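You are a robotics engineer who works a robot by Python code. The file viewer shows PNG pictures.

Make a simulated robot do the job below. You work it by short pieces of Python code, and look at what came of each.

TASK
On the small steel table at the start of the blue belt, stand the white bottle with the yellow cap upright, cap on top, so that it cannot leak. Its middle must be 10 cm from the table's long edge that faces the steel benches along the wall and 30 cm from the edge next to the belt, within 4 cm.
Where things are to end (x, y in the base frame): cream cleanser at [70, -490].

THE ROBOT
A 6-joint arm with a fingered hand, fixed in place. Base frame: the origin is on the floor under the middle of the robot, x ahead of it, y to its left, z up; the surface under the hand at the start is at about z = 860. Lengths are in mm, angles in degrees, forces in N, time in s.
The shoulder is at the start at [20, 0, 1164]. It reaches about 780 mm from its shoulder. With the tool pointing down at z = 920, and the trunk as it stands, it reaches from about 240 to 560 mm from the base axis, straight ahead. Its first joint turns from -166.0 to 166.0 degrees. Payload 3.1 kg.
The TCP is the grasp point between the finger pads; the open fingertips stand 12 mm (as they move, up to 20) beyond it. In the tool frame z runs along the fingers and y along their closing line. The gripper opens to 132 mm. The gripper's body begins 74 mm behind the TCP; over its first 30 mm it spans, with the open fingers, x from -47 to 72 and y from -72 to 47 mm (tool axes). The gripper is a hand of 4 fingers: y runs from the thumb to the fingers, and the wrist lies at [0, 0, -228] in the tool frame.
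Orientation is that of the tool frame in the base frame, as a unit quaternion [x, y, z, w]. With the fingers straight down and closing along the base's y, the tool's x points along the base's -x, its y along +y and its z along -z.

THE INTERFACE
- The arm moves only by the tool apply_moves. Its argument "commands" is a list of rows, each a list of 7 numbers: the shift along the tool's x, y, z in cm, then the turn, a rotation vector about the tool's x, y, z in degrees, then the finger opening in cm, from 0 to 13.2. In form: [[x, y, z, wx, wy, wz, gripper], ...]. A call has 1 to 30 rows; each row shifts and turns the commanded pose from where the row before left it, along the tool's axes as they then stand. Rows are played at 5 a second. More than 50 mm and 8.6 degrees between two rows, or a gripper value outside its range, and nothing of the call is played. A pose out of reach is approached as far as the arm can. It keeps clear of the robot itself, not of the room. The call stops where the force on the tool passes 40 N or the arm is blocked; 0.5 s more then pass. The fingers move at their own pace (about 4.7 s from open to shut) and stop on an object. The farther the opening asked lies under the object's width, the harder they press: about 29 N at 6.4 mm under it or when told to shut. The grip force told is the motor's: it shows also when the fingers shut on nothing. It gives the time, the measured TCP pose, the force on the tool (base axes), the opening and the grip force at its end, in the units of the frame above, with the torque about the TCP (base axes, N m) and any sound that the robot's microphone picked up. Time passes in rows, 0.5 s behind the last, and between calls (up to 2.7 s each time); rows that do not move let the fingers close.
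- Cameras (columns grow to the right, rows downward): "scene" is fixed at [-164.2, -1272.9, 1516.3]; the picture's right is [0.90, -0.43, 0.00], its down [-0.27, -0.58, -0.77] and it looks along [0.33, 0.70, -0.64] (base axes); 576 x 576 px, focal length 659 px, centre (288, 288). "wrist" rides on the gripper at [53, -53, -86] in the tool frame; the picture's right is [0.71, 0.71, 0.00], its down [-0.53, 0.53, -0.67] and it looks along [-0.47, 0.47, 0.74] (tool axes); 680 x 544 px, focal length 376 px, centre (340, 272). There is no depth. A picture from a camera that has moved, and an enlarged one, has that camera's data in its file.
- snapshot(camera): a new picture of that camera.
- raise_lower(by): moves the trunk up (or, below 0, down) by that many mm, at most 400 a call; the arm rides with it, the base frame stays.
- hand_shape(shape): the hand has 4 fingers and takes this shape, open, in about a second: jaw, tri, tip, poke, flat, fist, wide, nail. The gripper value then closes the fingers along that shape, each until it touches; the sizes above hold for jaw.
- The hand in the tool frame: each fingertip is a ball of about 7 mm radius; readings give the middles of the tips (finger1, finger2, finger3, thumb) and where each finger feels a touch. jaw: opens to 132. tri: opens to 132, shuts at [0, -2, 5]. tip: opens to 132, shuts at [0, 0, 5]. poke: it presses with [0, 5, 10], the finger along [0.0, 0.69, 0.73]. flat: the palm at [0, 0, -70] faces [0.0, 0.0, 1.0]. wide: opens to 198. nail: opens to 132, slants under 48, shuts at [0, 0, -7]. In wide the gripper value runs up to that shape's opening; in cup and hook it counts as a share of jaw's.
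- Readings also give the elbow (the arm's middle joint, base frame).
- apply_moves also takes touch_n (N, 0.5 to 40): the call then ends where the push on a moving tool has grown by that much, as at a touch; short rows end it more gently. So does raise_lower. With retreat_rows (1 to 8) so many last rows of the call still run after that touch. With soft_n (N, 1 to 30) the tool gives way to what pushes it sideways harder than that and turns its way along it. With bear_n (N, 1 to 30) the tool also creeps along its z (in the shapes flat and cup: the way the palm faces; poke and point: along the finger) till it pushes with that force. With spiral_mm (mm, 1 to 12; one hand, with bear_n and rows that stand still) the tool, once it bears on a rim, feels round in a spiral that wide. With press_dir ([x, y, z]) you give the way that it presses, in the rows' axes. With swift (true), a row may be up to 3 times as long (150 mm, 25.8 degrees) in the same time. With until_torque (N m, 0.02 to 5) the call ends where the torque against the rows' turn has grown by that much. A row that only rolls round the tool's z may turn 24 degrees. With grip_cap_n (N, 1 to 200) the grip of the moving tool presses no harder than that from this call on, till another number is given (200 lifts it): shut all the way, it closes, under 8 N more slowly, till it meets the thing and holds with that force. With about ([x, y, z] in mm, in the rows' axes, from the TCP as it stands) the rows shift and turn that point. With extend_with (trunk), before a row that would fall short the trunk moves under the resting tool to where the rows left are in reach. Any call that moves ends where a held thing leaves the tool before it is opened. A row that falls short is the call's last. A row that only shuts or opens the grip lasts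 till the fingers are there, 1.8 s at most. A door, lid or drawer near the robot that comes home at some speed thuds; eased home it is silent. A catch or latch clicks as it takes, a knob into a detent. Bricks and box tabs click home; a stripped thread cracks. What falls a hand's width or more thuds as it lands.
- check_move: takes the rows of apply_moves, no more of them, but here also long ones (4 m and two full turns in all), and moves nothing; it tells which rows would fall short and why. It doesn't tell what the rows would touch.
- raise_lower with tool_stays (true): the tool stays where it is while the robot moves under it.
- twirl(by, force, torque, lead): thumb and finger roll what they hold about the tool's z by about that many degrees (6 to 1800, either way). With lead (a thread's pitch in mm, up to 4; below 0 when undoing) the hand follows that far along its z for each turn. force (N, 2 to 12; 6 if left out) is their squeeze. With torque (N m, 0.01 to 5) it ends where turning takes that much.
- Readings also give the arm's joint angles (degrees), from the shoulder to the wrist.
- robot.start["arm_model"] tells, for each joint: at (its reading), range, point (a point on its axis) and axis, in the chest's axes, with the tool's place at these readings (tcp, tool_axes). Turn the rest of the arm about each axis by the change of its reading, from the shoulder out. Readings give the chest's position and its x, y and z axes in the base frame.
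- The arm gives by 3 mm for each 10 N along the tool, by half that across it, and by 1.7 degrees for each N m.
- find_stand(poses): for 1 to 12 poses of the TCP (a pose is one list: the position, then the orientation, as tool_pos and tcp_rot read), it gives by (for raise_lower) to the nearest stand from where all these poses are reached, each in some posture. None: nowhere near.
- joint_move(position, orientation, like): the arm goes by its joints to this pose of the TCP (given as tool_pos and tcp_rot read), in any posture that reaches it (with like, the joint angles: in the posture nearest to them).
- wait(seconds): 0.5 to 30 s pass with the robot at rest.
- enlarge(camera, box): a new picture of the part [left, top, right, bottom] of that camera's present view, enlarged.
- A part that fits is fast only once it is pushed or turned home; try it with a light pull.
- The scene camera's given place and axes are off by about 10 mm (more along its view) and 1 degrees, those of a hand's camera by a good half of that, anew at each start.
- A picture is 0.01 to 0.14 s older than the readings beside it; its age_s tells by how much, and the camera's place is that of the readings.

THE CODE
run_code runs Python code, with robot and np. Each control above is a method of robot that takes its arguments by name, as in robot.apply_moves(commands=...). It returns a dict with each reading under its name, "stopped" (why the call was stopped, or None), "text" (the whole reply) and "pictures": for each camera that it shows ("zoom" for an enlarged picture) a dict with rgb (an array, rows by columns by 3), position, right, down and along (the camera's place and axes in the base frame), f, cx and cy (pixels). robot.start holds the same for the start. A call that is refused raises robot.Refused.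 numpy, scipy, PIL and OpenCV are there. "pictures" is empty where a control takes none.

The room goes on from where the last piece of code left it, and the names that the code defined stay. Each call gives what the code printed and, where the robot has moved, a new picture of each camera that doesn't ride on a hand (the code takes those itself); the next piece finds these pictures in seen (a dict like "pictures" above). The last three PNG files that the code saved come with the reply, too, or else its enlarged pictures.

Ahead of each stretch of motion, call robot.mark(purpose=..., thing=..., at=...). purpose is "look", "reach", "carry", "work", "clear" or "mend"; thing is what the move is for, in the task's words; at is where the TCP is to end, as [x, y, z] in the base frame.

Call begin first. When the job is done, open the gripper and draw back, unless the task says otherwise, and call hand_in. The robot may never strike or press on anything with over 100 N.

Request:
begin()

```text
The code runs in /workdir/runs/start0.
time: 0.0
tool_pos: [311.6, -302.2, 1099.1]
tcp_rot: [-0.001, 1.0, 0.0, 0.0]
contact_force: [0.4, 0.5, -0.2]
ft_torque: [-0.04, 0.02, -0.03]
finger_gap: 132.2
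grasp_force: 0.1
shape: jaw
fingertips: [[71.5, 0.0, 4.9], [-1.3, 72.3, 4.8], [-72.3, -0.1, 5.1], [0.1, -72.9, 5.3]]
joint angles: [46.0, 26.9, 0.0, 84.2, 0.0, 68.9, -136.0]
elbow: [127.1, -111.6, 1392.2]
trunk travel left (down, up): [-288.0, 97.0]
chest position: [0.2, -0.2, 1162.8]
chest axes: [[1.0, 0.0002, -0.0008], [-0.0002, 1.0, 0.0001], [0.0008, -0.0001, 1.0]]
at 0 s; pictures: scene
```

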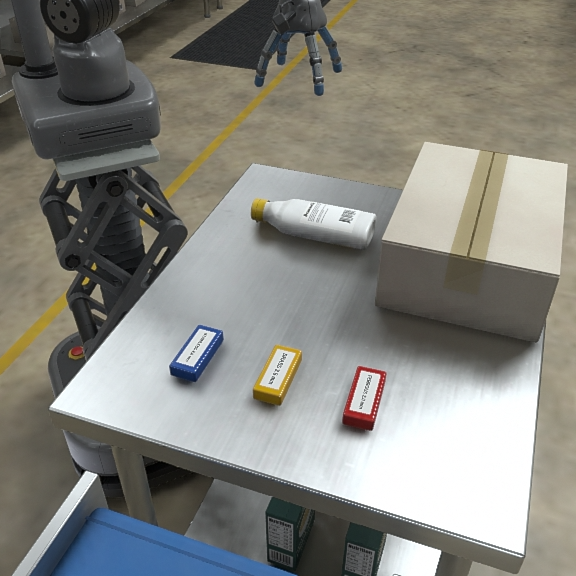

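```python
from PIL import Image
import json
print({k:v for k,v in robot.start.items() if k not in('pictures','text')})
s=robot.snapshot(camera='scene'); w=robot.snapshot(camera='wrist')
S=s['pictures']['scene']; W0=w['pictures']['wrist']
for P in (S,W0): print({k:v for k,v in P.items() if k!='rgb'})
Image.fromarray(S['rgb']).resize((1152,1152),Image.LANCZOS).save('s.png')
Image.fromarray(W0['rgb']).save('w.png')
z=robot.enlarge(camera='scene',box=[235,150,395,290]); Z=z['pictures']['zoom']
print({k:v for k,v in Z.items() if k!='rgb'},Z['rgb'].shape)
Image.fromarray(Z['rgb']).save('z.png')
```

```text
{'stopped': None, 'time': 0.0, 'tool_pos': [311.6, -302.2, 1099.1], 'tcp_rot': [-0.001, 1.0, 0.0, 0.0], 'contact_force': [0.4, 0.5, -0.2], 'ft_torque': [-0.04, 0.02, -0.03], 'finger_gap': 132.2, 'grasp_force': 0.1, 'shape': 'jaw', 'fingertips': [[71.5, 0.0, 4.9], [-1.3, 72.3, 4.8], [-72.3, -0.1, 5.1], [0.1, -72.9, 5.3]], 'joint angles': [46.0, 26.9, 0.0, 84.2, 0.0, 68.9, -136.0], 'elbow': [127.1, -111.6, 1392.2], 'trunk travel left (down, up)': [-288.0, 97.0], 'chest position': [0.2, -0.2, 1162.8], 'chest axes': [[1.0, 0.0002, -0.0008], [-0.0002, 1.0, 0.0001], [0.0008, -0.0001, 1.0]], 'arm_model': {'at': [45.99, 26.91, 0.0, 84.16, 0.0, 68.94, -136.01], 'range': [[-164.0, 164.0], [-84.0, 118.0], [0.0, 0.0], [2.0, 147.0], [-164.0, 164.0], [-115.0, 115.0], [-172.0, 172.0]], 'point': [[19.2, 0.1, -150.4], [19.0, 0.1, 0.7], [44.9, -26.7, 74.2], [126.0, -110.9, 230.6], [190.5, -177.6, 230.9], [309.8, -301.0, 164.9], [309.8, -301.0, 94.9]], 'axis': [[0.0008, -0.0001, -1.0], [0.7192, 0.6948, 0.0005], [0.0, 0.0, 0.0], [0.7192, 0.6948, 0.0005], [0.6487, -0.6711, -0.3588], [0.7192, 0.6948, 0.0005], [0.0007, 0.0, -1.0]], 'slides': [False, False, False, False, False, False, False], 'tcp':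 [309.9, -301.0, -63.0], 'tool_axes': [[-1.0, -0.0004, -0.0007], [-0.0004, 1.0, 0.0], [0.0007, 0.0, -1.0]]}}
{'position': array([ -164.2, -1272.9,  1516.3]), 'right': array([ 0.9039, -0.4276,  0.    ]), 'down': array([-0.273 , -0.5771, -0.7697]), 'along': array([ 0.3292,  0.6958, -0.6384]), 'f': 659.2, 'cx': 288.0, 'cy': 288.0, 'age_s': 0.08}
{'position': array([ 259.4, -353.3, 1185.1]), 'right': array([-7.068e-01,  7.074e-01,  5.000e-04]), 'down': array([0.5264, 0.5255, 0.6683]), 'along': array([ 0.4725,  0.4726, -0.7439]), 'f': 376.1, 'cx': 340.0, 'cy': 272.0, 'age_s': 0.067}
{'position': array([ -164.2, -1272.9,  1516.3]), 'right': array([ 0.9039, -0.4276,  0.    ]), 'down': array([-0.273 , -0.5771, -0.7697]), 'along': array([ 0.3292,  0.6958, -0.6384]), 'f': 2373.3, 'cx': 190.8, 'cy': 532.8, 'age_s': 0.08} (576, 576, 3)
at 0 s; pictures: s.png, w.png, z.png
```

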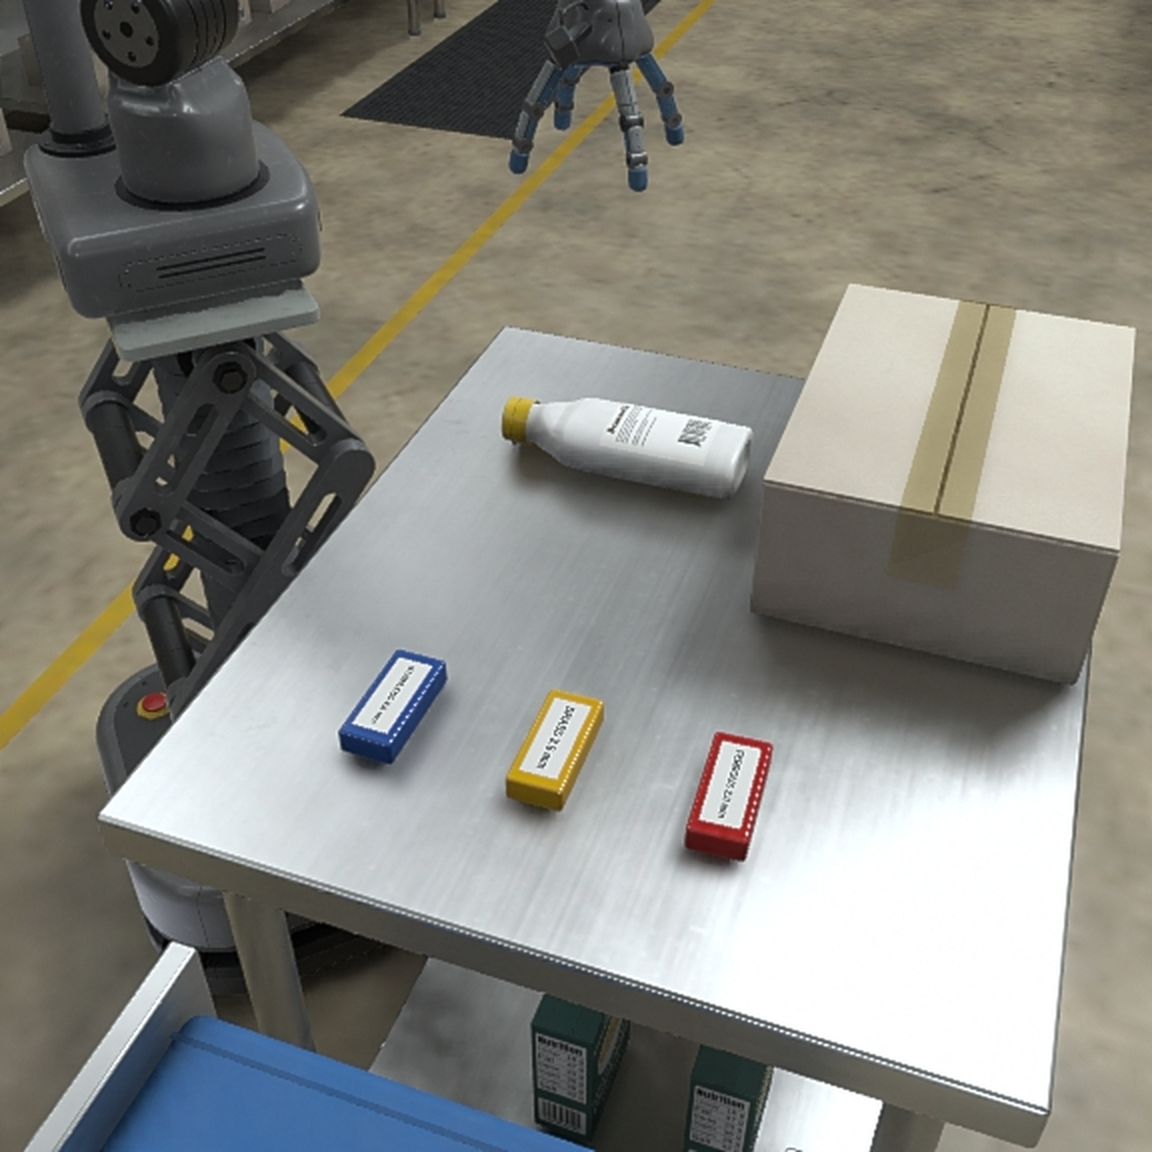

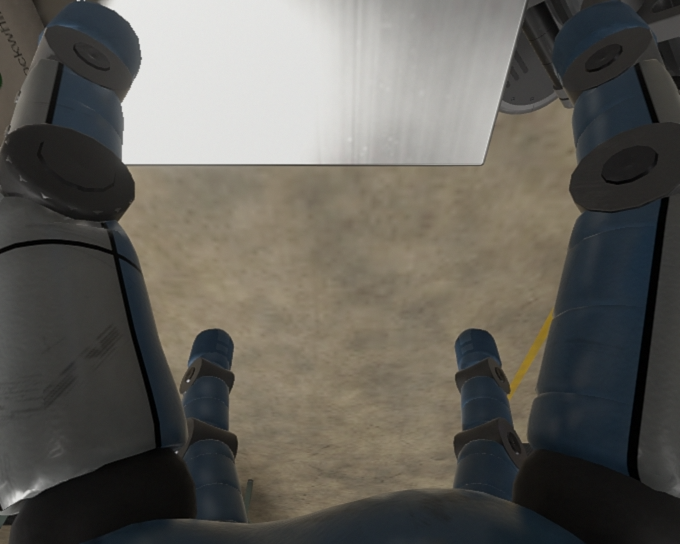

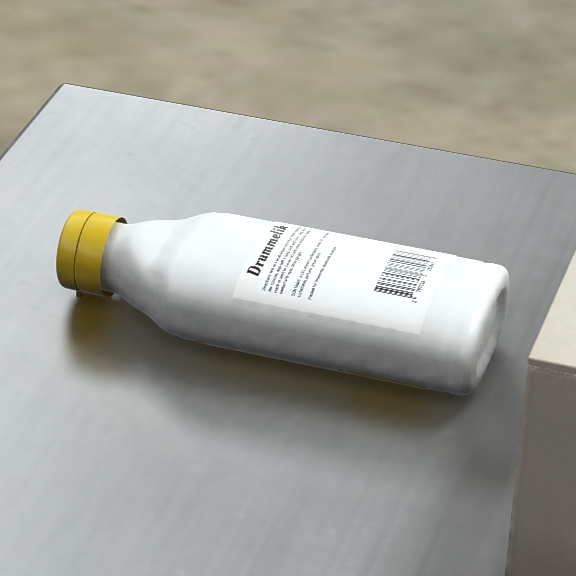

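```python
from scipy.spatial.transform import Rotation as R
np.set_printoptions(precision=1,suppress=True,linewidth=150)
def ray(P,u,v):
    d=np.array(P['along'])+np.array(P['right'])*(u-P['cx'])/P['f']+np.array(P['down'])*(v-P['cy'])/P['f']
    return np.array(P['position'],float),d/np.linalg.norm(d)
def hit(P,u,v,z):
    o,d=ray(P,u,v); return o+d*(z-o[2])/d[2]
def proj(P,X):
    d=np.array(X,float)-P['position']
    a=d@P['along']
    return np.stack([P['cx']+P['f']*(d@P['right'])/a,P['cy']+P['f']*(d@P['down'])/a],-1)
for n,(u,v) in dict(farL=(506,327),nearL=(99,818),nearR=(1050,1111),farEdge=(802,378),boxL=(752,609),boxR=(1076,683),blue1=(340,752),blue2=(388,768),blue3=(447,685),y1=(507,798),y2=(562,812),r=(686,852)).items():
    print(n,hit(S,u/2,v/2,860))
print('wrist corner',hit(W0,484,164,860),hit(W0,125,164,860),hit(W0,526,0,860))
for n,(u,v) in dict(captop=(68,250),base=(492,333)).items():
    print(n,hit(Z,u,v,885))
print(proj(S,[70,-490,860])*2)
for z in (980,1000,1020):
  print([hit(S,u/2,v/2,z) for u,v in [(765,480),(1119,551),(1136,328),(849,285)]])
# fingertips
Rt=R.from_quat(robot.start['tcp_rot']).as_matrix()
for f in robot.start['fingertips']:
    print(proj(S,np.array(robot.start['tool_pos'])+Rt@f)*2)
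z=robot.enlarge(camera='scene',box=[240,180,320,260]); Z1=z['pictures']['zoom'];Image.fromarray(Z1['rgb']).save('z1.png')
z=robot.enlarge(camera='scene',box=[310,185,390,265]); Z2=z['pictures']['zoom'];Image.fromarray(Z2['rgb']).save('z2.png')
z=robot.enlarge(camera='scene',box=[245,0,355,110]); Z3=z['pictures']['zoom'];Image.fromarray(Z3['rgb']).save('z3.png')
```

```text
farL [ 278.8 -171.4  860. ]
nearL [-204.6 -646.2  860. ]
nearR [  210.9 -1060.4   860. ]
farEdge [ 495.  -382.6  860. ]
boxL [ 277.9 -649.9  860. ]
boxR [ 444.3 -817.1  860. ]
blue1 [ -48.2 -657.2  860. ]
blue2 [ -23.8 -684.6  860. ]
blue3 [  39.8 -627.9  860. ]
y1 [  37.4 -742.2  860. ]
y2 [  64.7 -768.1  860. ]
r [ 121.  -830.2  860. ]
wrist corner [ 277.  -147.4  860. ] [ 511.3 -382.   860. ] [ 191.1 -236.1  860. ]
captop [ 199.5 -364.4  885. ]
base [ 349.7 -513.4  885. ]
[420.1 562.6]
[array([ 276.6, -649.9,  980. ]), array([ 443.3, -816.7,  980. ]), array([ 666.4, -596.3,  980. ]), array([ 495.9, -432. ,  980. ])]
[array([ 260.2, -673.1, 1000. ]), array([ 420.7, -833.7, 1000. ]), array([ 635.4, -621.5, 1000. ]), array([ 471.2, -463.3, 1000. ])]
[array([ 243.7, -696.3, 1020. ]), array([ 398. , -850.7, 1020. ]), array([ 604.5, -646.8, 1020. ]), array([ 446.6, -494.7, 1020. ])]
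[515.4 153.3]
[559.  109.9]
[670.1 125.2]
[634.  171.1]
at 0 s; pictures: z1.png, z2.png, z3.png
```

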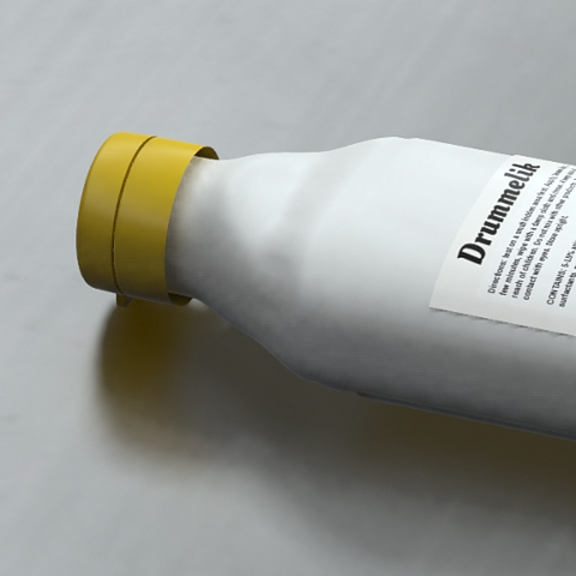

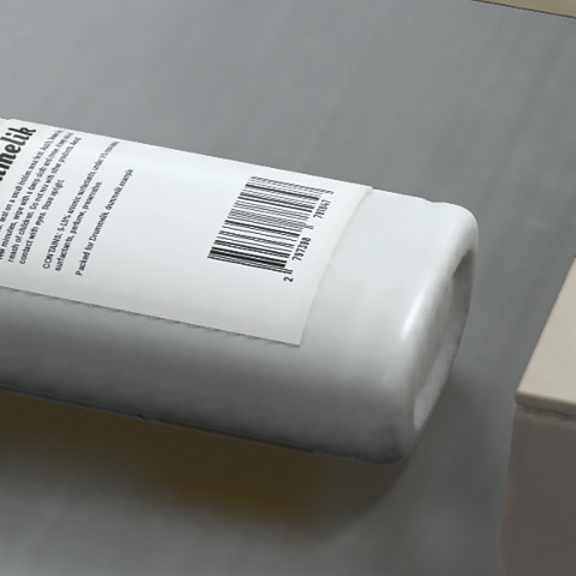

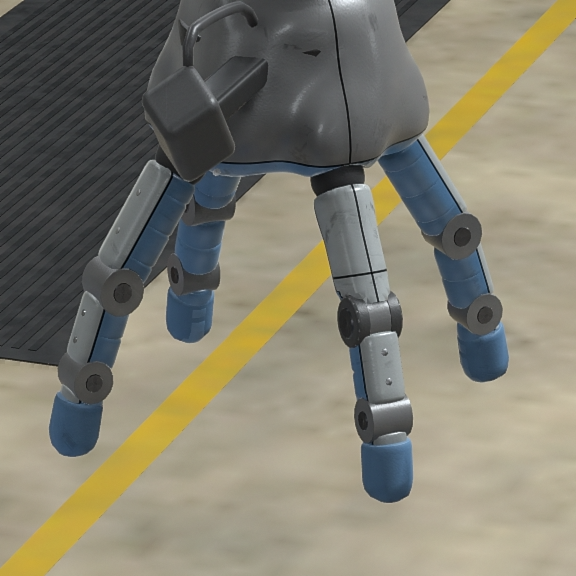

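```python
ims=[];C={}
for n,(u,v) in dict(farL=(253,163),nearL=(50,409),nearR=(525,552)).items():
    box=[u-24,v-24,u+24,v+24]
    P=robot.enlarge(camera='scene',box=box)['pictures']['zoom'];C[n]=(P,box)
    print(n,P['f'],P['cx'],P['cy'],P['rgb'].shape)
    ims.append(P['rgb'])
Image.fromarray(np.hstack(ims)).save('c.png')
```

```text
farL 7911.0 708.0 1788.0 (576, 576, 3)
nearL 7911.0 3144.0 -1164.0 (576, 576, 3)
nearR 7911.0 -2556.0 -2880.0 (576, 576, 3)
at 0 s; pictures: c.png
```

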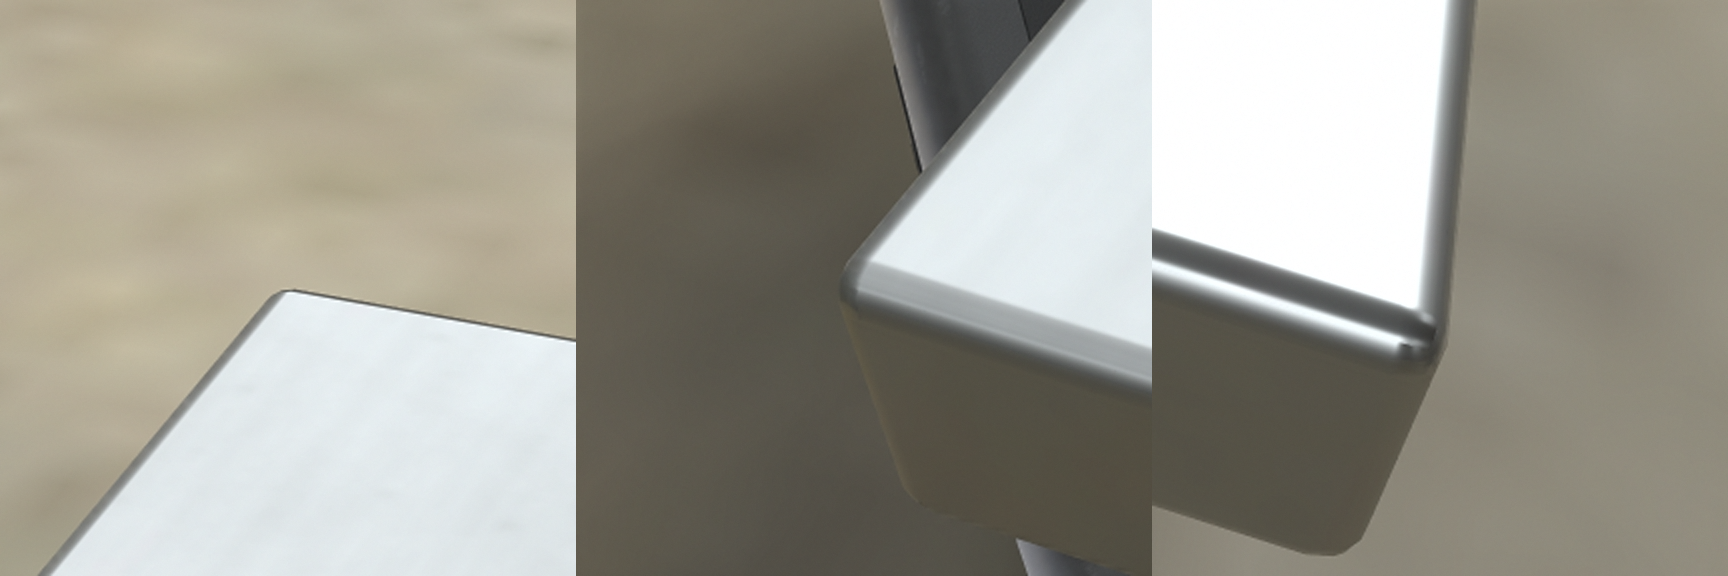

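```python
from scipy.optimize import least_squares
A=np.array([1,1,0])/2**.5; B=np.array([1,-1,0])/2**.5; UP=np.array([0,0,1.])
def ab(X): X=np.array(X); return np.stack([X@A,X@B,X[...,2]],-1)
def xyz(a,b,z): return a*A+b*B+z*UP
def corr(P,p):
    Q=dict(P); r=R.from_rotvec(np.radians(p[:3])).as_matrix()
    for k in('right','down','along'): Q[k]=r@np.array(P[k])
    Q['position']=np.array(P['position'])+p[3:6]; return Q
def corrw(P,p):
    M=np.array([P['right'],P['down'],P['along']]).T
    return corr(P,np.r_[M@p[:3],M@p[3:6]])
T0=np.array(robot.start['tool_pos']); tips=[T0+Rt@f for f in robot.start['fingertips']]
tp=[(74,433),(189,321),(485,359),(387,479)]
def res(x):
    p=x[:6];pw=x[6:12];cx,cy,zt,th,L,Wd=x[12:]
    a=np.array([np.cos(np.radians(th)),np.sin(np.radians(th)),0]);b=np.array([a[1],-a[0],0])
    c=np.array([cx,cy,zt]);r=[]
    for X,uv in zip(tips,tp): r+=list((proj(corr(Z3,p),X)-uv)/4)
    r+=list((proj(corr(C['farL'][0],p),c)-(289,292))/4)
    r+=list((proj(corr(C['nearL'][0],p),c-a*L)-(295,262))/4)
    r+=list((proj(corr(C['nearR'][0],p),c-a*L+b*Wd)-(267,308))/4)
    r.append((hit(corr(Z,p),575,173.5,zt)-c)@a/1.0)
    Wc=corrw(W0,pw)
    r+=list((proj(Wc,c)-(483,163))/1)
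    r.append((hit(Wc,130,163,zt)-c)@a/1.5); r.append((hit(Wc,524,0,zt)-c)@b/1.5)
    r+=list((proj(Wc,tips[1])-(476,349))/3);r+=list((proj(Wc,tips[2])-(213,349))/3)
    r+=list(p[:3]/.7)+list(p[3:]/8)+list(pw[:3]/.4)+list(pw[3:]/4)+[(zt-860)/4]
    return np.array(r)
o=least_squares(res,np.r_[np.zeros(12),277,-150,860,45,690,590]);print(o.x,o.fun)
ps=o.x[:6];pw=o.x[6:12]
print('corner ab',ab(o.x[12:15]), 'target',ab([70,-490,860]))
Sc,Zc,Z1c,Z2c=[corr(P,ps) for P in (S,Z,Z1,Z2)]
for n,(u,v) in dict(boxL=(752,609),boxR=(1076,683),blue1=(340,752),blue2=(388,768),blue3=(447,685)).items(): print(n,ab(hit(Sc,u/2,v/2,860)))
print(ab(hit(Zc,68,250,885)),ab(hit(Zc,492,333,885)))
```

```text
[   0.5    0.     0.2    2.9    1.5    0.2   -0.    -0.2    0.2   -2.3    1.9    4.5  282.8 -150.9  862.5   44.8  684.2  587.7] [ 0.6  0.1  0.4 -0.4 -0.9 -0.1 -0.1 -0.   0.  -0.2  0.   0.1  0.  -0.   0.2 -0.6 -0.2 -0.2  1.  -0.5  0.2  0.3 -0.2  0.7  0.1  0.3  0.4  0.2  0.
 -0.  -0.4  0.4 -0.6  0.5  1.1  0.6]
corner ab [ 93.3 306.6 862.5] target [-297.  396.  860.]
boxL [-250.8  649.5  860. ]
boxR [-252.3  887.   860. ]
blue1 [-489.   422.9  860. ]
blue2 [-491.2  460.   860. ]
blue3 [-405.1  464.4  860. ]
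[-100.3  388.2  885. ] [-100.7  602.6  885. ]
at 0 s; pictures: none, as the robot has not moved
```

```python
am=robot.start['arm_model']; q0=np.array(am['at']); rng=np.array(am['range'])
chest=np.array(robot.start['chest position']); CA=np.array(robot.start['chest axes']).T
idx=[0,1,3,4,5,6]
def fk(q,full=False):
    Rm=np.eye(3);t=np.zeros(3);pts=[]
    for i in range(7):
        p=np.array(am['point'][i]);ax=np.array(am['axis'][i])
        pts.append(chest+CA@(Rm@p+t))
        if i==2: continue
        r=R.from_rotvec(ax/np.linalg.norm(ax)*np.radians(q[i]-q0[i])).as_matrix()
        t=t+Rm@(p-r@p);Rm=Rm@r
    X=chest+CA@(Rm@np.array(am['tcp'])+t); M=CA@Rm@np.array(am['tool_axes']).T
    return (X,M,pts) if full else (X,M)
def ik(X,M,qs):
    def f(v):
        q=np.zeros(7);q[idx]=v;x,m=fk(q)
        return np.r_[x-X,300*R.from_matrix(m@M.T).as_rotvec()]
    o=least_squares(f,np.array(qs)[idx]);q=np.zeros(7);q[idx]=o.x;return q,np.abs(o.fun).max()
print(fk(q0))
Mg=np.array([[-1,0,0],[0,1,0],[0,0,-1.]]).T
Xg=xyz(-100,503,880)
qg,e=ik(Xg,Mg,q0);print(qg,e)
capT=np.array([1,1,0])/2**.5
def Mplace(psi):
    zt=-A*np.cos(np.radians(psi))+B*np.sin(np.radians(psi))
    Tt=np.array([capT,[0,0,1],np.cross(capT,[0,0,1])]).T
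    Tb=np.array([UP,zt,np.cross(UP,zt)]).T
    return Tb@Tt.T
from scipy.spatial.transform import Slerp
for psi in(-40,-25,-15,0,15,30):
    Mp=Mplace(psi);sl=Slerp([0,1],R.from_matrix([Mg,Mp]));q=qg
    print('psi',psi,np.degrees(R.from_matrix(Mp@Mg.T).magnitude()))
    for t in np.linspace(0,1,11):
        X=(1-t)*(Xg+[0,0,70])+t*np.array([70,-490,990]);q,e=ik(X,sl(t).as_matrix(),q)
        if round(t*10)%2==0: print('  ',q,round(e,1))
    q,e=ik(np.array([70,-490,960]),Mp,q);print('  end',q,round(e,1),[ab(p) for p in fk(q,True)[2][3:]])
```

```text
(array([ 310.1, -301.1, 1099.5]), array([[-1., -0., -0.],
       [-0.,  1.,  0.],
       [ 0.,  0., -1.]]))
[  58.1   66.5    0.    60.1    0.    53.4 -148.1] 1.1368683772161603e-13
psi -40 100.28858513676252
   [  58.1   57.8    0.    61.6    0.    60.6 -148.1] 0.0
   [  57.5   74.2    0.    29.6  -12.1   90.2 -154. ] 0.0
   [  56.7   84.2    0.    14.1  -26.5  105.6 -165.2] 13.5
   [  56.2   88.3    0.    14.1  -42.7  110.4 -176.3] 21.7
   [  56.7   94.     0.    14.1  -60.4  112.2 -187.9] 21.1
   [  59.1  100.6    0.    14.1  -78.8  111.3 -198.1] 13.0
  end [  58.9  103.4    0.    14.1  -77.7  110.  -195.1] 18.0 [array([ -49. ,  265.5, 1067.2]), array([ -71.2,  355. , 1057.1]), array([-110.5,  513.4,  972.3]), array([-166.2,  471.1,  971. ])]
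psi -25 106.7795964927709
   [  58.1   57.8    0.    61.6    0.    60.6 -148.1] 0.0
   [  56.6   70.     0.    38.1  -14.2   84.6 -153.9] 0.0
   [  55.1   84.6    0.    14.1  -30.1  103.3 -167.5] 4.1
   [  54.2   89.2    0.    14.1  -47.4  106.2 -179. ] 5.4
   [  54.7   88.9    0.    27.1  -63.9  103.2 -183.5] 0.0
   [  57.3   83.8    0.    51.9  -80.8   98.9 -178.6] 0.0
  end [  57.3   90.7    0.    44.2  -80.9   99.  -179.5] 0.0 [array([ -44.8,  281.7, 1126.7]), array([ -62.8,  364.8, 1089.6]), array([-90.4, 492.3, 959.9]), array([-153.9,  462.7,  960. ])]
psi -15 111.75203816001061
   [  58.1   57.8    0.    61.6    0.    60.6 -148.1] 0.0
   [  56.    67.7    0.    42.8  -15.6   81.2 -153.8] 0.0
   [  54.1   77.4    0.    29.2  -31.8   94.7 -164.8] 0.0
   [  52.9   78.5    0.    36.7  -48.9   95.1 -171.5] 0.0
   [  53.4   76.5    0.    54.   -66.9   91.8 -171.5] 0.0
   [  56.6   75.8    0.    71.   -87.1   91.9 -168.1] 0.0
  end [  56.6   81.7    0.    65.8  -87.1   91.8 -167.5] 0.0 [array([ -42. ,  284.7, 1169.8]), array([ -57. ,  358.1, 1115. ]), array([-76.8, 454.9, 959.9]), array([-144.5,  436.8,  960. ])]
psi 0 119.99999999999999
   [  58.1   57.8    0.    61.6    0.    60.6 -148.1] 0.0
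   [  55.2   64.5    0.    49.4  -17.7   76.2 -153.4] 0.0
   [  52.6   68.     0.    48.8  -35.6   82.4 -160.5] 0.0
   [  51.2   67.7    0.    60.3  -54.9   81.5 -162.8] 0.0
   [  52.1   67.1    0.    76.3  -76.7   80.8 -159.6] 0.0
   [  57.2   68.5    0.    91.7 -101.5   85.9 -154.4] 0.0
  end [  57.2   74.2    0.    87.3 -101.6   86.2 -153.1] 0.0 [array([ -44.3,  281. , 1205.7]), array([ -56.8,  339. , 1134.4]), array([-69.1, 395.9, 959.9]), array([-139.1,  396. ,  960. ])]
psi 15 129.0065716046778
   [  58.1   57.8    0.    61.6    0.    60.6 -148.1] 0.0
   [  54.5   61.5    0.    55.6  -20.    71.2 -152.8] 0.0
   [  51.4   61.9    0.    61.9  -40.5   72.9 -156.6] 0.0
   [  50.    60.7    0.    76.6  -63.8   71.2 -154.4] 0.0
   [  52.1   61.1    0.    93.2  -90.6   73.8 -147.3] 0.0
   [  60.6   64.3    0.   107.1 -120.3   85.6 -142.4] 0.0
  end [  60.6   70.3    0.   102.8 -120.4   86.5 -140.9] 0.0 [array([ -59.2,  273.7, 1224.4]), array([ -70.9,  315.8, 1142.5]), array([-76.9, 337. , 960. ]), array([-144.5,  355.1,  960. ])]
psi 30 138.59037789072914
   [  58.1   57.8    0.    61.6    0.    60.6 -148.1] 0.0
   [  53.8   58.6    0.    61.5  -22.4   66.1 -151.9] 0.0
   [  50.4   56.9    0.    73.   -46.7   64.3 -151.9] 0.0
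   [  49.6   55.5    0.    90.1  -75.6   63.3 -144.2] 0.0
   [  53.9   57.2    0.   106.8 -108.2   71.4 -134.1] 0.0
   [  67.9   62.5    0.   117.8 -142.9   90.3 -134.8] 0.0
  end [  67.9   68.8    0.   113.4 -142.8   91.8 -133.6] 0.0 [array([ -90.8,  260.9, 1231.5]), array([-102.4,  288.7, 1143.7]), array([-99.6, 282. , 960. ]), array([-160.2,  317. ,  960. ])]
at 0 s; pictures: none, as the robot has not moved
```

```python
def pose(r): return np.array(r['tool_pos'],float),R.from_quat(r['tcp_rot']).as_matrix()
def rows(cur,poses,g):
    X,M=cur;out=[]
    gs=np.broadcast_to(g,len(poses))
    for (x,m),gg in zip(poses,gs):
        out.append([float(v) for v in np.r_[M.T@(x-X)/10,np.degrees(R.from_matrix(M.T@m).as_rotvec()),gg]]);X,M=x,m
    return out
def ease(t): return t*t*(3-2*t)
def bez(P,t):
    P=[np.array(p,float) for p in P]
    while len(P)>1:P=[(1-t)*a+t*b for a,b in zip(P,P[1:])]
    return P[0]
def path(P,M0,M1,n):
    sl=Slerp([0,1],R.from_matrix([M0,M1]))
    return [(bez(P,ease(t)),sl(ease(t)).as_matrix()) for t in np.linspace(0,1,n+1)[1:]]
cur=pose(robot.start)
Xp=xyz(-100.5,505,970)
ps_=path([cur[0],Xp+[0,0,70],Xp],cur[1],Mg,12)
cm=rows(cur,ps_,13.2)
print(robot.check_move(commands=cm)['text'])
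robot.mark(purpose='reach',thing='white bottle with the yellow cap',at=[float(v) for v in xyz(-100.5,505,880)])
r=robot.apply_moves(commands=cm);print(r['text']);cmd=ps_[-1];print(cmd[0])
W1=robot.snapshot(camera='wrist')['pictures']['wrist']
Image.fromarray(W1['rgb']).resize((1360,1088),Image.LANCZOS).save('w.png')
Z4=robot.enlarge(camera='scene',box=[235,110,395,270])['pictures']['zoom'];Image.fromarray(Z4['rgb']).resize((1152,1152),Image.LANCZOS).save('z.png')
```

```text
every row is in reach
fingertips at the last pose, as now bent (base frame): [[213.0, -427.0, 965.0], [285.0, -355.0, 965.0], [357.0, -427.0, 965.0], [285.0, -500.0, 965.0]]
time: 3.5
tool_pos: [284.8, -427.9, 969.9]
tcp_rot: [-0.001, 1.0, 0.0, 0.0]
contact_force: [0.4, -0.2, -0.7]
ft_torque: [0.01, 0.02, 0.02]
finger_gap: 132.2
grasp_force: 0.0
shape: jaw
fingertips: [[71.5, 0.0, 4.9], [-1.3, 72.3, 4.8], [-72.3, -0.1, 5.1], [0.1, -72.9, 5.3]]
joint angles: [58.2, 55.8, 0.0, 60.8, 0.0, 63.4, -148.2]
elbow: [152.8, -210.3, 1289.8]
joints allow a turn about the tool's z of: [320.0, -20.0]
trunk travel left (down, up): [-288.0, 97.0]
chest position: [0.2, -0.7, 1162.8]
chest axes: [[1.0, 0.0, -0.0008], [0.0, 1.0, 0.0005], [0.0008, -0.0005, 1.0]]
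[ 286.  -428.2  970. ]
at 4 s; pictures: scene, w.png, z.png
```

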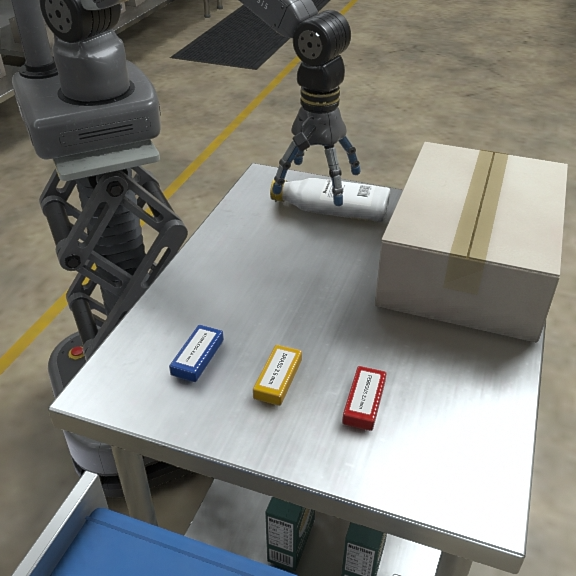

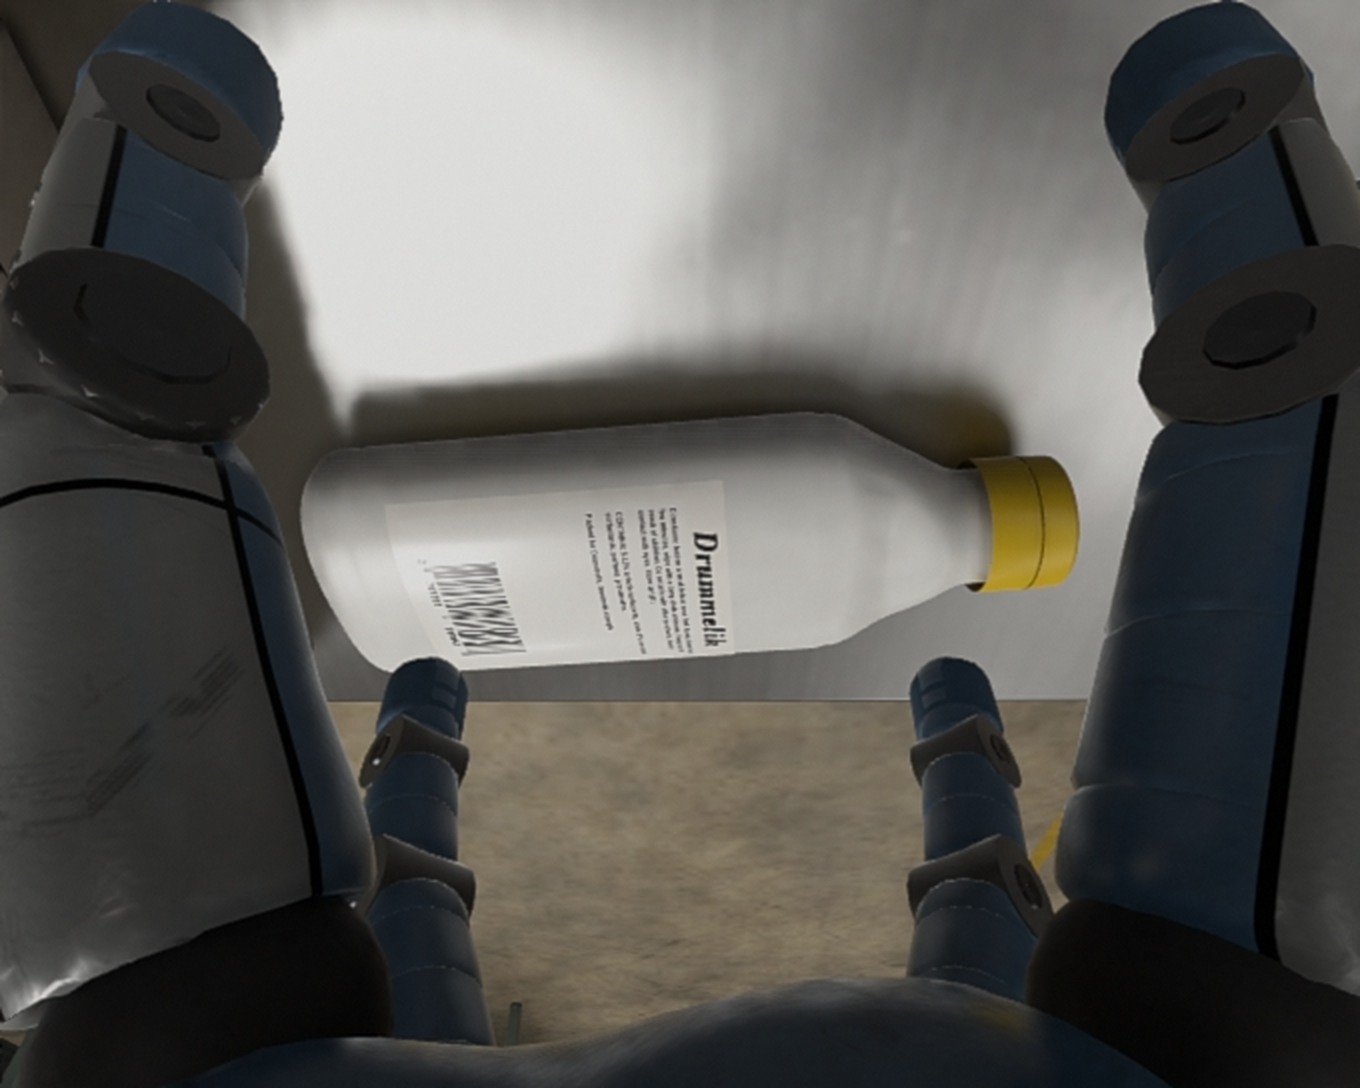

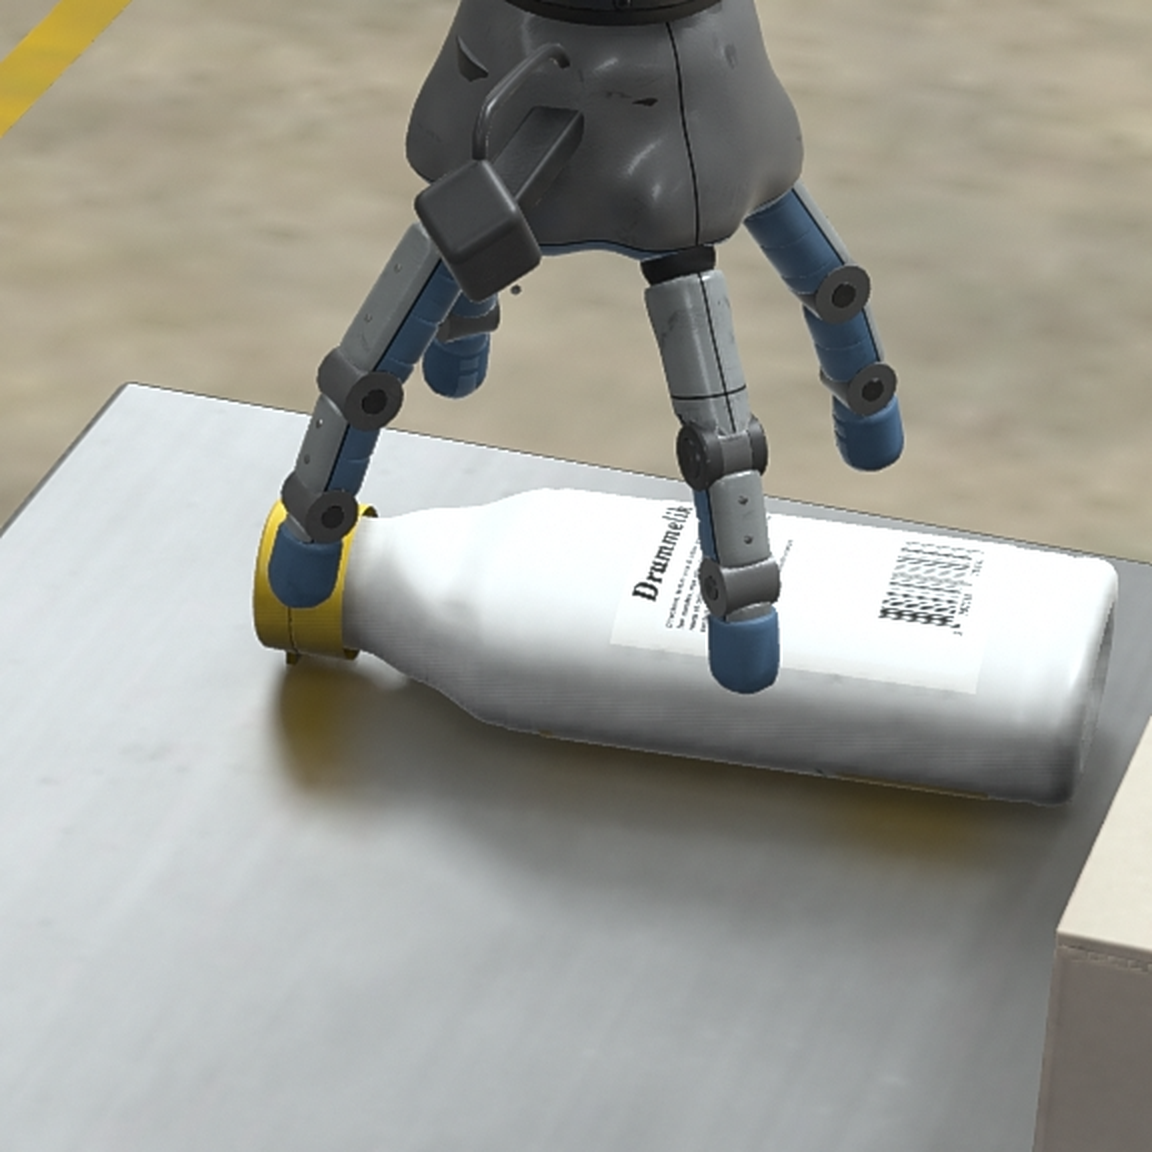

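```python
z=robot.enlarge(camera='scene',box=[235,110,395,270]);Z5=z['pictures']['zoom'];print(z['text'])
w=robot.snapshot(camera='wrist');W2=w['pictures']['wrist'];print(w['text'])
print(np.abs(Z5['rgb'].astype(int)-Z4['rgb']).mean(),np.abs(W2['rgb'].astype(int)-W1['rgb']).mean())
Image.fromarray(W2['rgb']).resize((1360,1088),Image.LANCZOS).save('w.png')
Image.fromarray(Z5['rgb']).resize((1152,1152),Image.LANCZOS).save('z.png')
Image.fromarray(np.clip(128+3*(W2['rgb'].astype(int)-W1['rgb']),0,255).astype('uint8')).save('d.png')
```

```text
3.60 times; it has an f, cx and cy of its own
taken
0.8043921199845679 0.924280024509804
at 4 s; pictures: w.png, z.png, d.png
```

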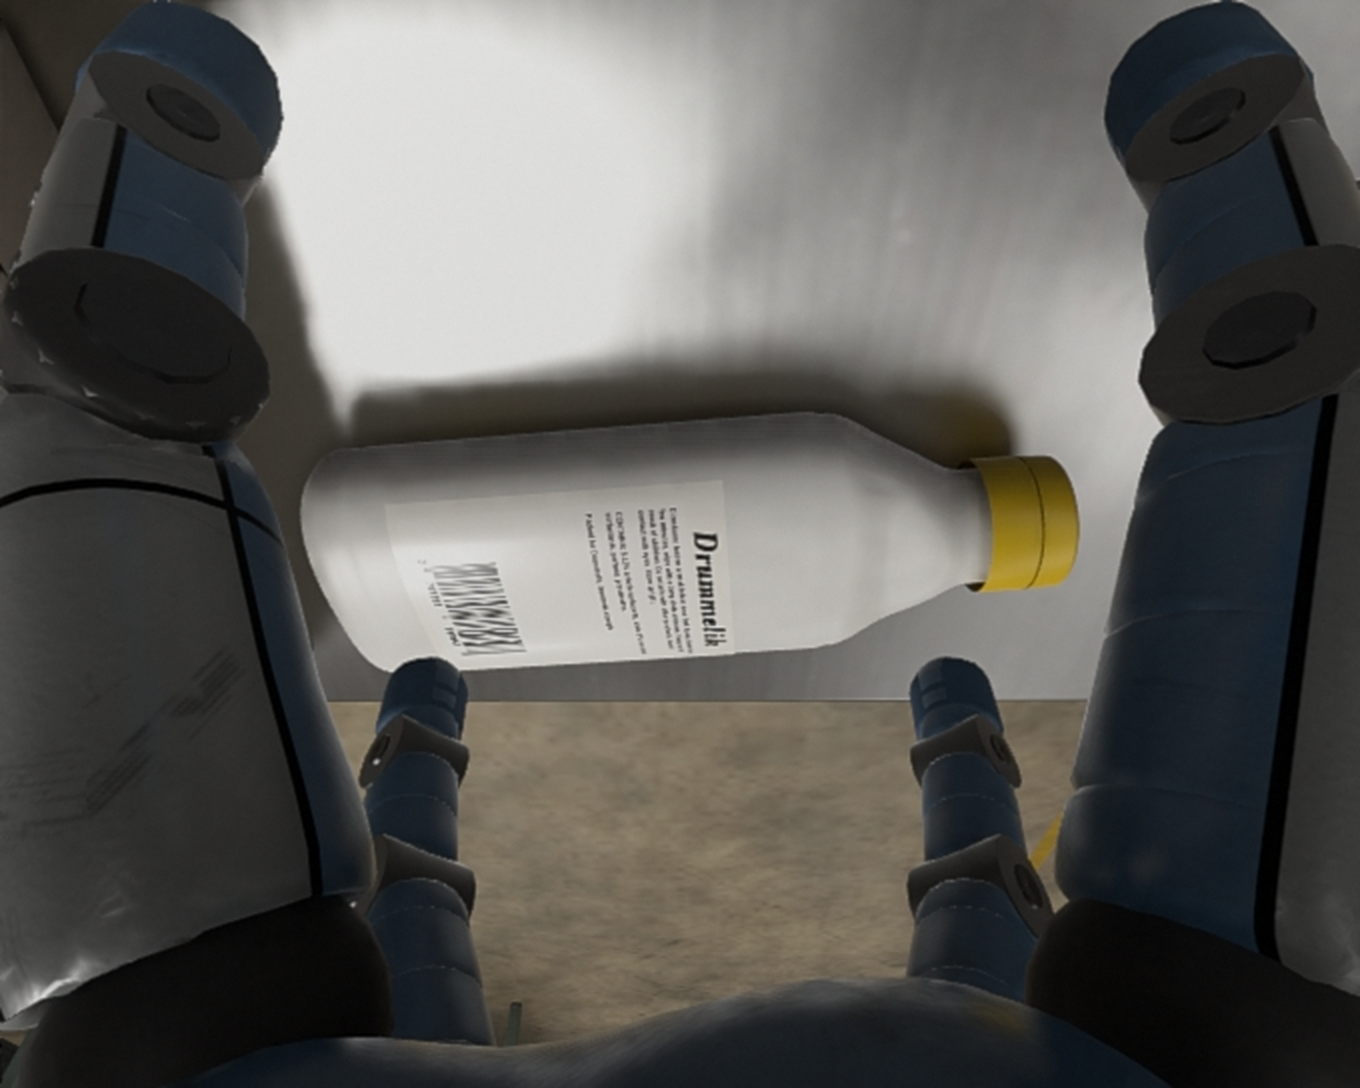

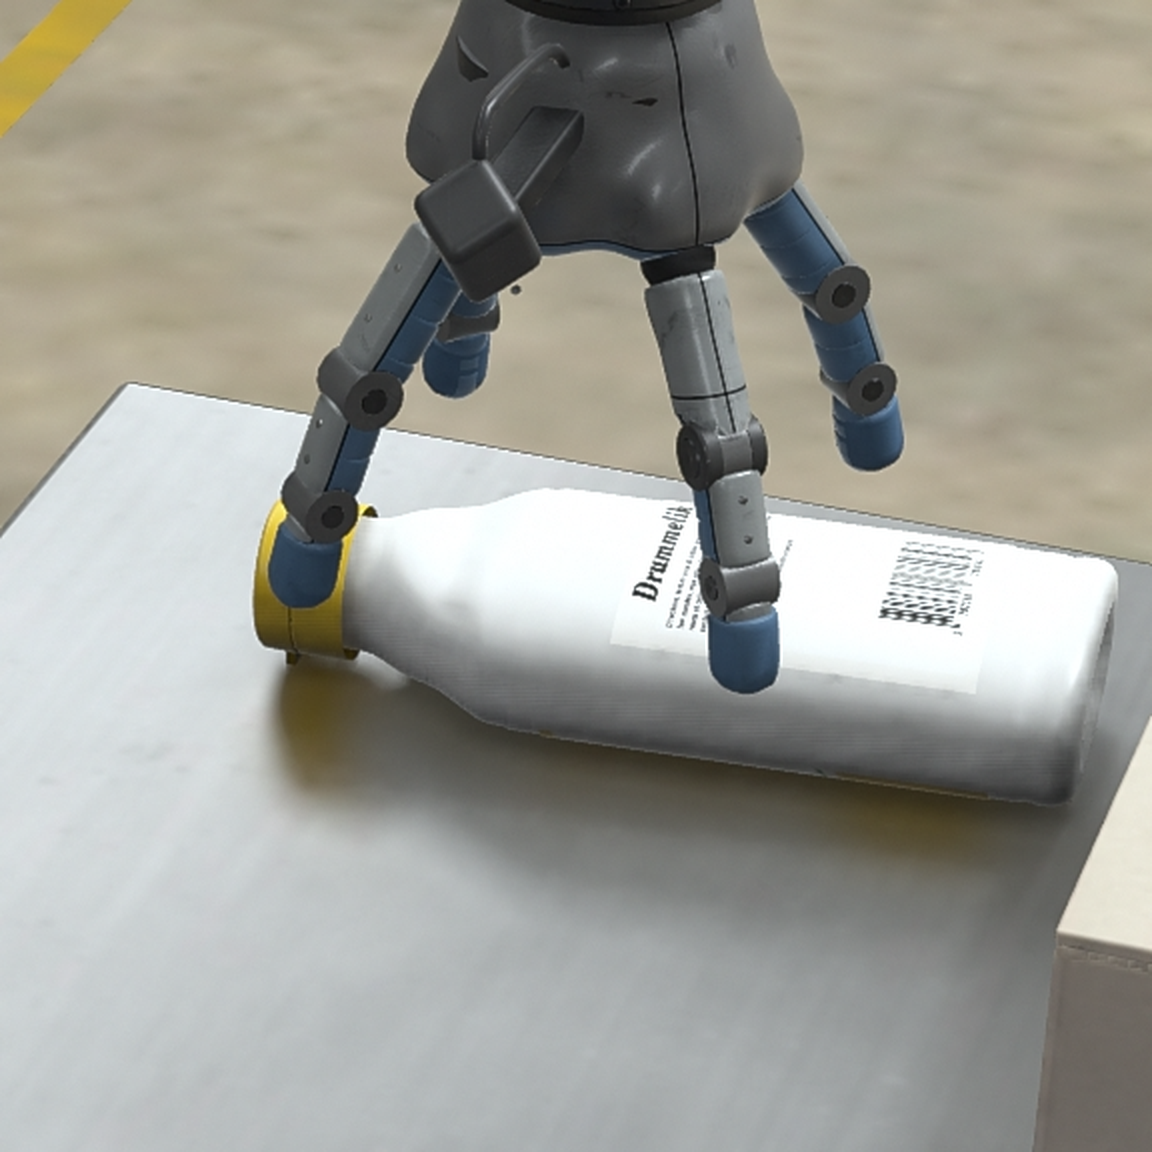

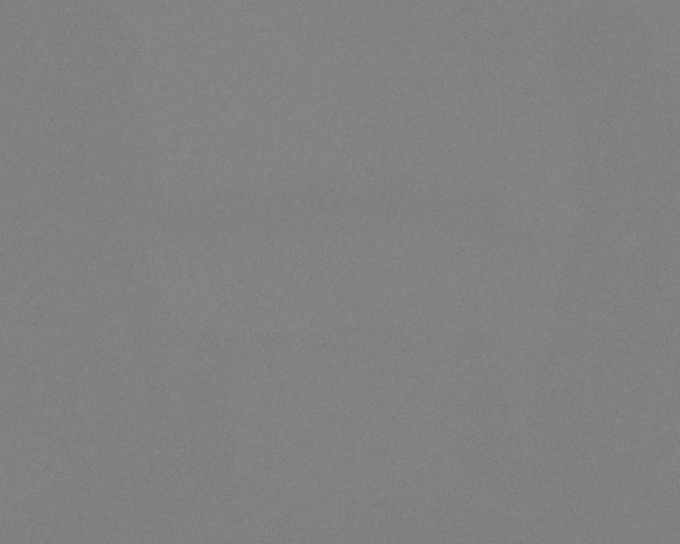

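```python
T1,M1=pose(r); tips1=[T1+M1@f for f in r['fingertips']]
tp1=np.array([(302,573),(455,366),(870,439),(744,658)])/2
def tri(P,uv,Q,uv2):
    o1,d1=ray(P,*uv);o2,d2=ray(Q,*uv2)
    s=np.linalg.lstsq(np.array([d1,-d2]).T,o2-o1,rcond=None)[0]
    n=np.cross(d1,d2);n/=np.linalg.norm(n)
    return (o1+s[0]*d1+o2+s[1]*d2)/2,(o2-o1)@n
pairs=np.array([((722,480),(611,644)),((385,505),(977,694)),((706,533),(645,600)),((421,562),(958,633))])/2
def supp(n2,w,h,e):
    q=e/(e-1);return (abs(n2[0]*w)**q+abs(n2[1]*h)**q)**(1/q)
def sil(P,uv,c,ax,w,h,e):
    o,d=ray(P,uv[0]/2,uv[1]/2);n=np.cross(d,ax);n/=np.linalg.norm(n);lat=np.cross(UP,ax)
    return abs((o-c)@n)-supp((n@lat,n[2]),w,h,e)
def res2(x):
    rr=list(res(x[:18]));p=x[:6];pw=x[6:12];cx,cy,zt,th=x[12:16]
    a=np.array([np.cos(np.radians(th)),np.sin(np.radians(th)),0]);c=np.array([cx,cy,zt])
    Zc=corr(Z4,p);Wc=corrw(W1,pw)
    for X,uv in zip(tips1,tp1): rr+=list((proj(Zc,X)-uv)/2.5)
    rr+=[(hit(Wc,170,349.5,zt)-c)@a/1.5,(hit(Wc,540,349,zt)-c)@a/1.5]
    for u,v in pairs: rr.append(tri(Wc,u,Zc,v)[1]/1)
    a0,yaw,w,h,e,rc=x[18:]
    ax=-B*np.cos(np.radians(yaw))-A*np.sin(np.radians(yaw));cc=xyz(a0,505,zt+h)
    for uv in[(340,450),(800,411),(480,670),(810,647)]: rr.append(sil(Wc,uv,cc,ax,w,h,e)/.7)
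    for uv in[(560,489),(1090,560),(520,728),(1050,803)]: rr.append(sil(Zc,uv,cc,ax,w,h,e)/.7)
    for uv in[(975,458),(1045,456),(980,592),(1050,587)]: rr.append(sil(Wc,uv,cc,ax,rc,rc,2)/.7)
    for uv in[(350,658),(368,505)]: rr.append(sil(Zc,uv,cc,ax,rc,rc,2)/.7)
    for u,v in pairs:
        X=tri(Wc,u,Zc,v)[0]-cc;rr.append(((abs(X@np.cross(UP,ax)/w)**e+abs(X[2]/h)**e)**(1/e)-1)*h/3)
    rr.append((e-2.7)/.5)
    return np.array(rr)
o2=least_squares(res2,np.r_[o.x,-15,4,36,24,2.7,18]);print(o2.x,o2.fun,sep='\n')
print('sd',np.sqrt(np.diag(np.linalg.inv(o2.jac.T@o2.jac))))
ps=o2.x[:6];pw=o2.x[6:12];Wc=corrw(W1,pw);Zc=corr(Z4,ps);zc=o2.x[14]+o2.x[21]
for u,v in pairs: print(ab(tri(Wc,u,Zc,v)[0]))
for n,uv in dict(captop=(1079,520),base=(301,515),sh1=(835,414),sh2=(835,643)).items(): print(n,ab(hit(Wc,uv[0]/2,uv[1]/2,zc+(12 if n!='sh1' else -12))))
print(ab(hit(Zc,1100,690/1,zc)) if 0 else ab(hit(Zc,550,345,zc)))
```

```text
[   0.5   -0.1    0.2   -0.6   -3.2    1.5   -0.1   -0.2    0.2   -2.     1.7    4.5  282.9 -150.1  860.9   44.9  688.2  590.2  -15.3    5.1   41.2
   22.7    2.4   19.8]
[ 0.9 -0.4  0.6 -0.7 -1.1 -0.3 -0.1 -0.5 -0.1 -0.4 -0.  -0.  -0.   0.   0.4 -0.7 -0.6 -0.3  0.8 -0.7  0.2  0.2 -0.1  0.7 -0.1  0.2 -0.1 -0.4  0.2
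 -0.1 -0.5  0.5 -0.5  0.4  1.1  0.2  1.   0.5  0.4  0.4 -1.3  0.3 -0.6  0.4 -0.7 -0.1 -0.3  0.1  0.  -0.4 -0.3  0.4  0.8 -0.4  0.  -0.8 -0.1  0.2
  0.8 -0.6  0.1 -0.1 -0.6  0.3  0.1 -0.  -0.1  0.3 -0.7]
sd [0.1 0.2 0.2 4.3 3.5 2.7 0.3 0.3 0.2 1.1 1.1 1.8 1.5 2.2 1.4 0.2 2.7 2.5 2.2 0.3 1.4 1.2 0.3 0.3]
[-51.7 495.5 897.8]
[-43.4 586.1 897.5]
[-38.2 499.7 903.5]
[-30.  577.4 905.4]
captop [-35.4 395.7 895.6]
base [-38.5 611.1 895.6]
sh1 [-55.  462.4 871.6]
sh2 [ 16.3 456.6 895.6]
[ -9.4 610.  883.6]
at 4 s; pictures: none, as the robot has not moved
```

```python
yaw=o2.x[19];axb=-B*np.cos(np.radians(yaw))-A*np.sin(np.radians(yaw))
Gc=xyz(o2.x[18],505,0)-axb*11.5
Mg2=R.from_euler('z',yaw,degrees=True).as_matrix()@Mg
print(Gc,ab(Gc))
robot.mark(purpose='reach',thing='white bottle with the yellow cap',at=[float(Gc[0]),float(Gc[1]),878.])
r=robot.hand_shape(shape='wide');print(r['text'])
Xp=Gc+[0,0,932]
ps_=path([cmd[0],Xp+[0,0,30],Xp],cmd[1],Mg2,8)
cm=rows(cmd,ps_,15.6)
r=robot.apply_moves(commands=cm);print(r['text']);cmd=ps_[-1];print(cmd[0])
W3=robot.snapshot(camera='wrist')['pictures']['wrist']
Image.fromarray(W3['rgb']).resize((1360,1088),Image.LANCZOS).save('w.png')
Z6=robot.enlarge(camera='scene',box=[255,110,415,270])['pictures']['zoom'];Image.fromarray(Z6['rgb']).resize((1152,1152),Image.LANCZOS).save('z.png')
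```

```text
[ 355.1 -375.3    0. ] [-14.3 516.5   0. ]
time: 4.4
tool_pos: [284.8, -428.0, 970.0]
tcp_rot: [-0.001, 1.0, 0.0, 0.0]
contact_force: [-0.4, 0.4, 0.6]
ft_torque: [0.01, -0.02, 0.03]
finger_gap: 195.8
grasp_force: 0.0
shape: wide
fingertips: [[103.5, -0.8, -17.9], [-0.1, 103.5, -16.8], [-103.4, -0.1, -16.4], [-0.9, -103.5, -17.7]]
joint angles: [58.2, 55.8, 0.0, 60.8, 0.0, 63.4, -148.2]
elbow: [152.8, -210.3, 1289.8]
trunk travel left (down, up): [-288.0, 97.0]
chest position: [0.2, -0.7, 1162.8]
chest axes: [[1.0, 0.0, -0.0008], [0.0, 1.0, 0.0005], [0.0008, -0.0005, 1.0]]
time: 6.3
tool_pos: [353.7, -375.0, 931.0]
tcp_rot: [-0.044, 0.999, 0.002, -0.003]
contact_force: [-1.3, -0.5, 0.0]
ft_torque: [0.0, -0.04, 0.0]
finger_gap: 154.3
grasp_force: 0.0
shape: wide
fingertips: [[84.4, -0.2, -1.6], [0.1, 83.8, -1.8], [-84.8, 0.6, -1.6], [0.2, -84.7, -1.4]]
joint angles: [48.2, 59.6, 0.0, 61.9, -0.1, 58.8, -143.2]
elbow: [190.6, -190.2, 1274.1]
joints allow a turn about the tool's z of: [310.0, -30.0]
trunk travel left (down, up): [-288.0, 97.0]
chest position: [0.4, -0.6, 1162.8]
chest axes: [[1.0, 0.0, -0.0011], [0.0, 1.0, 0.0004], [0.0011, -0.0004, 1.0]]
[ 355.1 -375.3  932. ]
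at 6 s; pictures: scene, w.png, z.png
```

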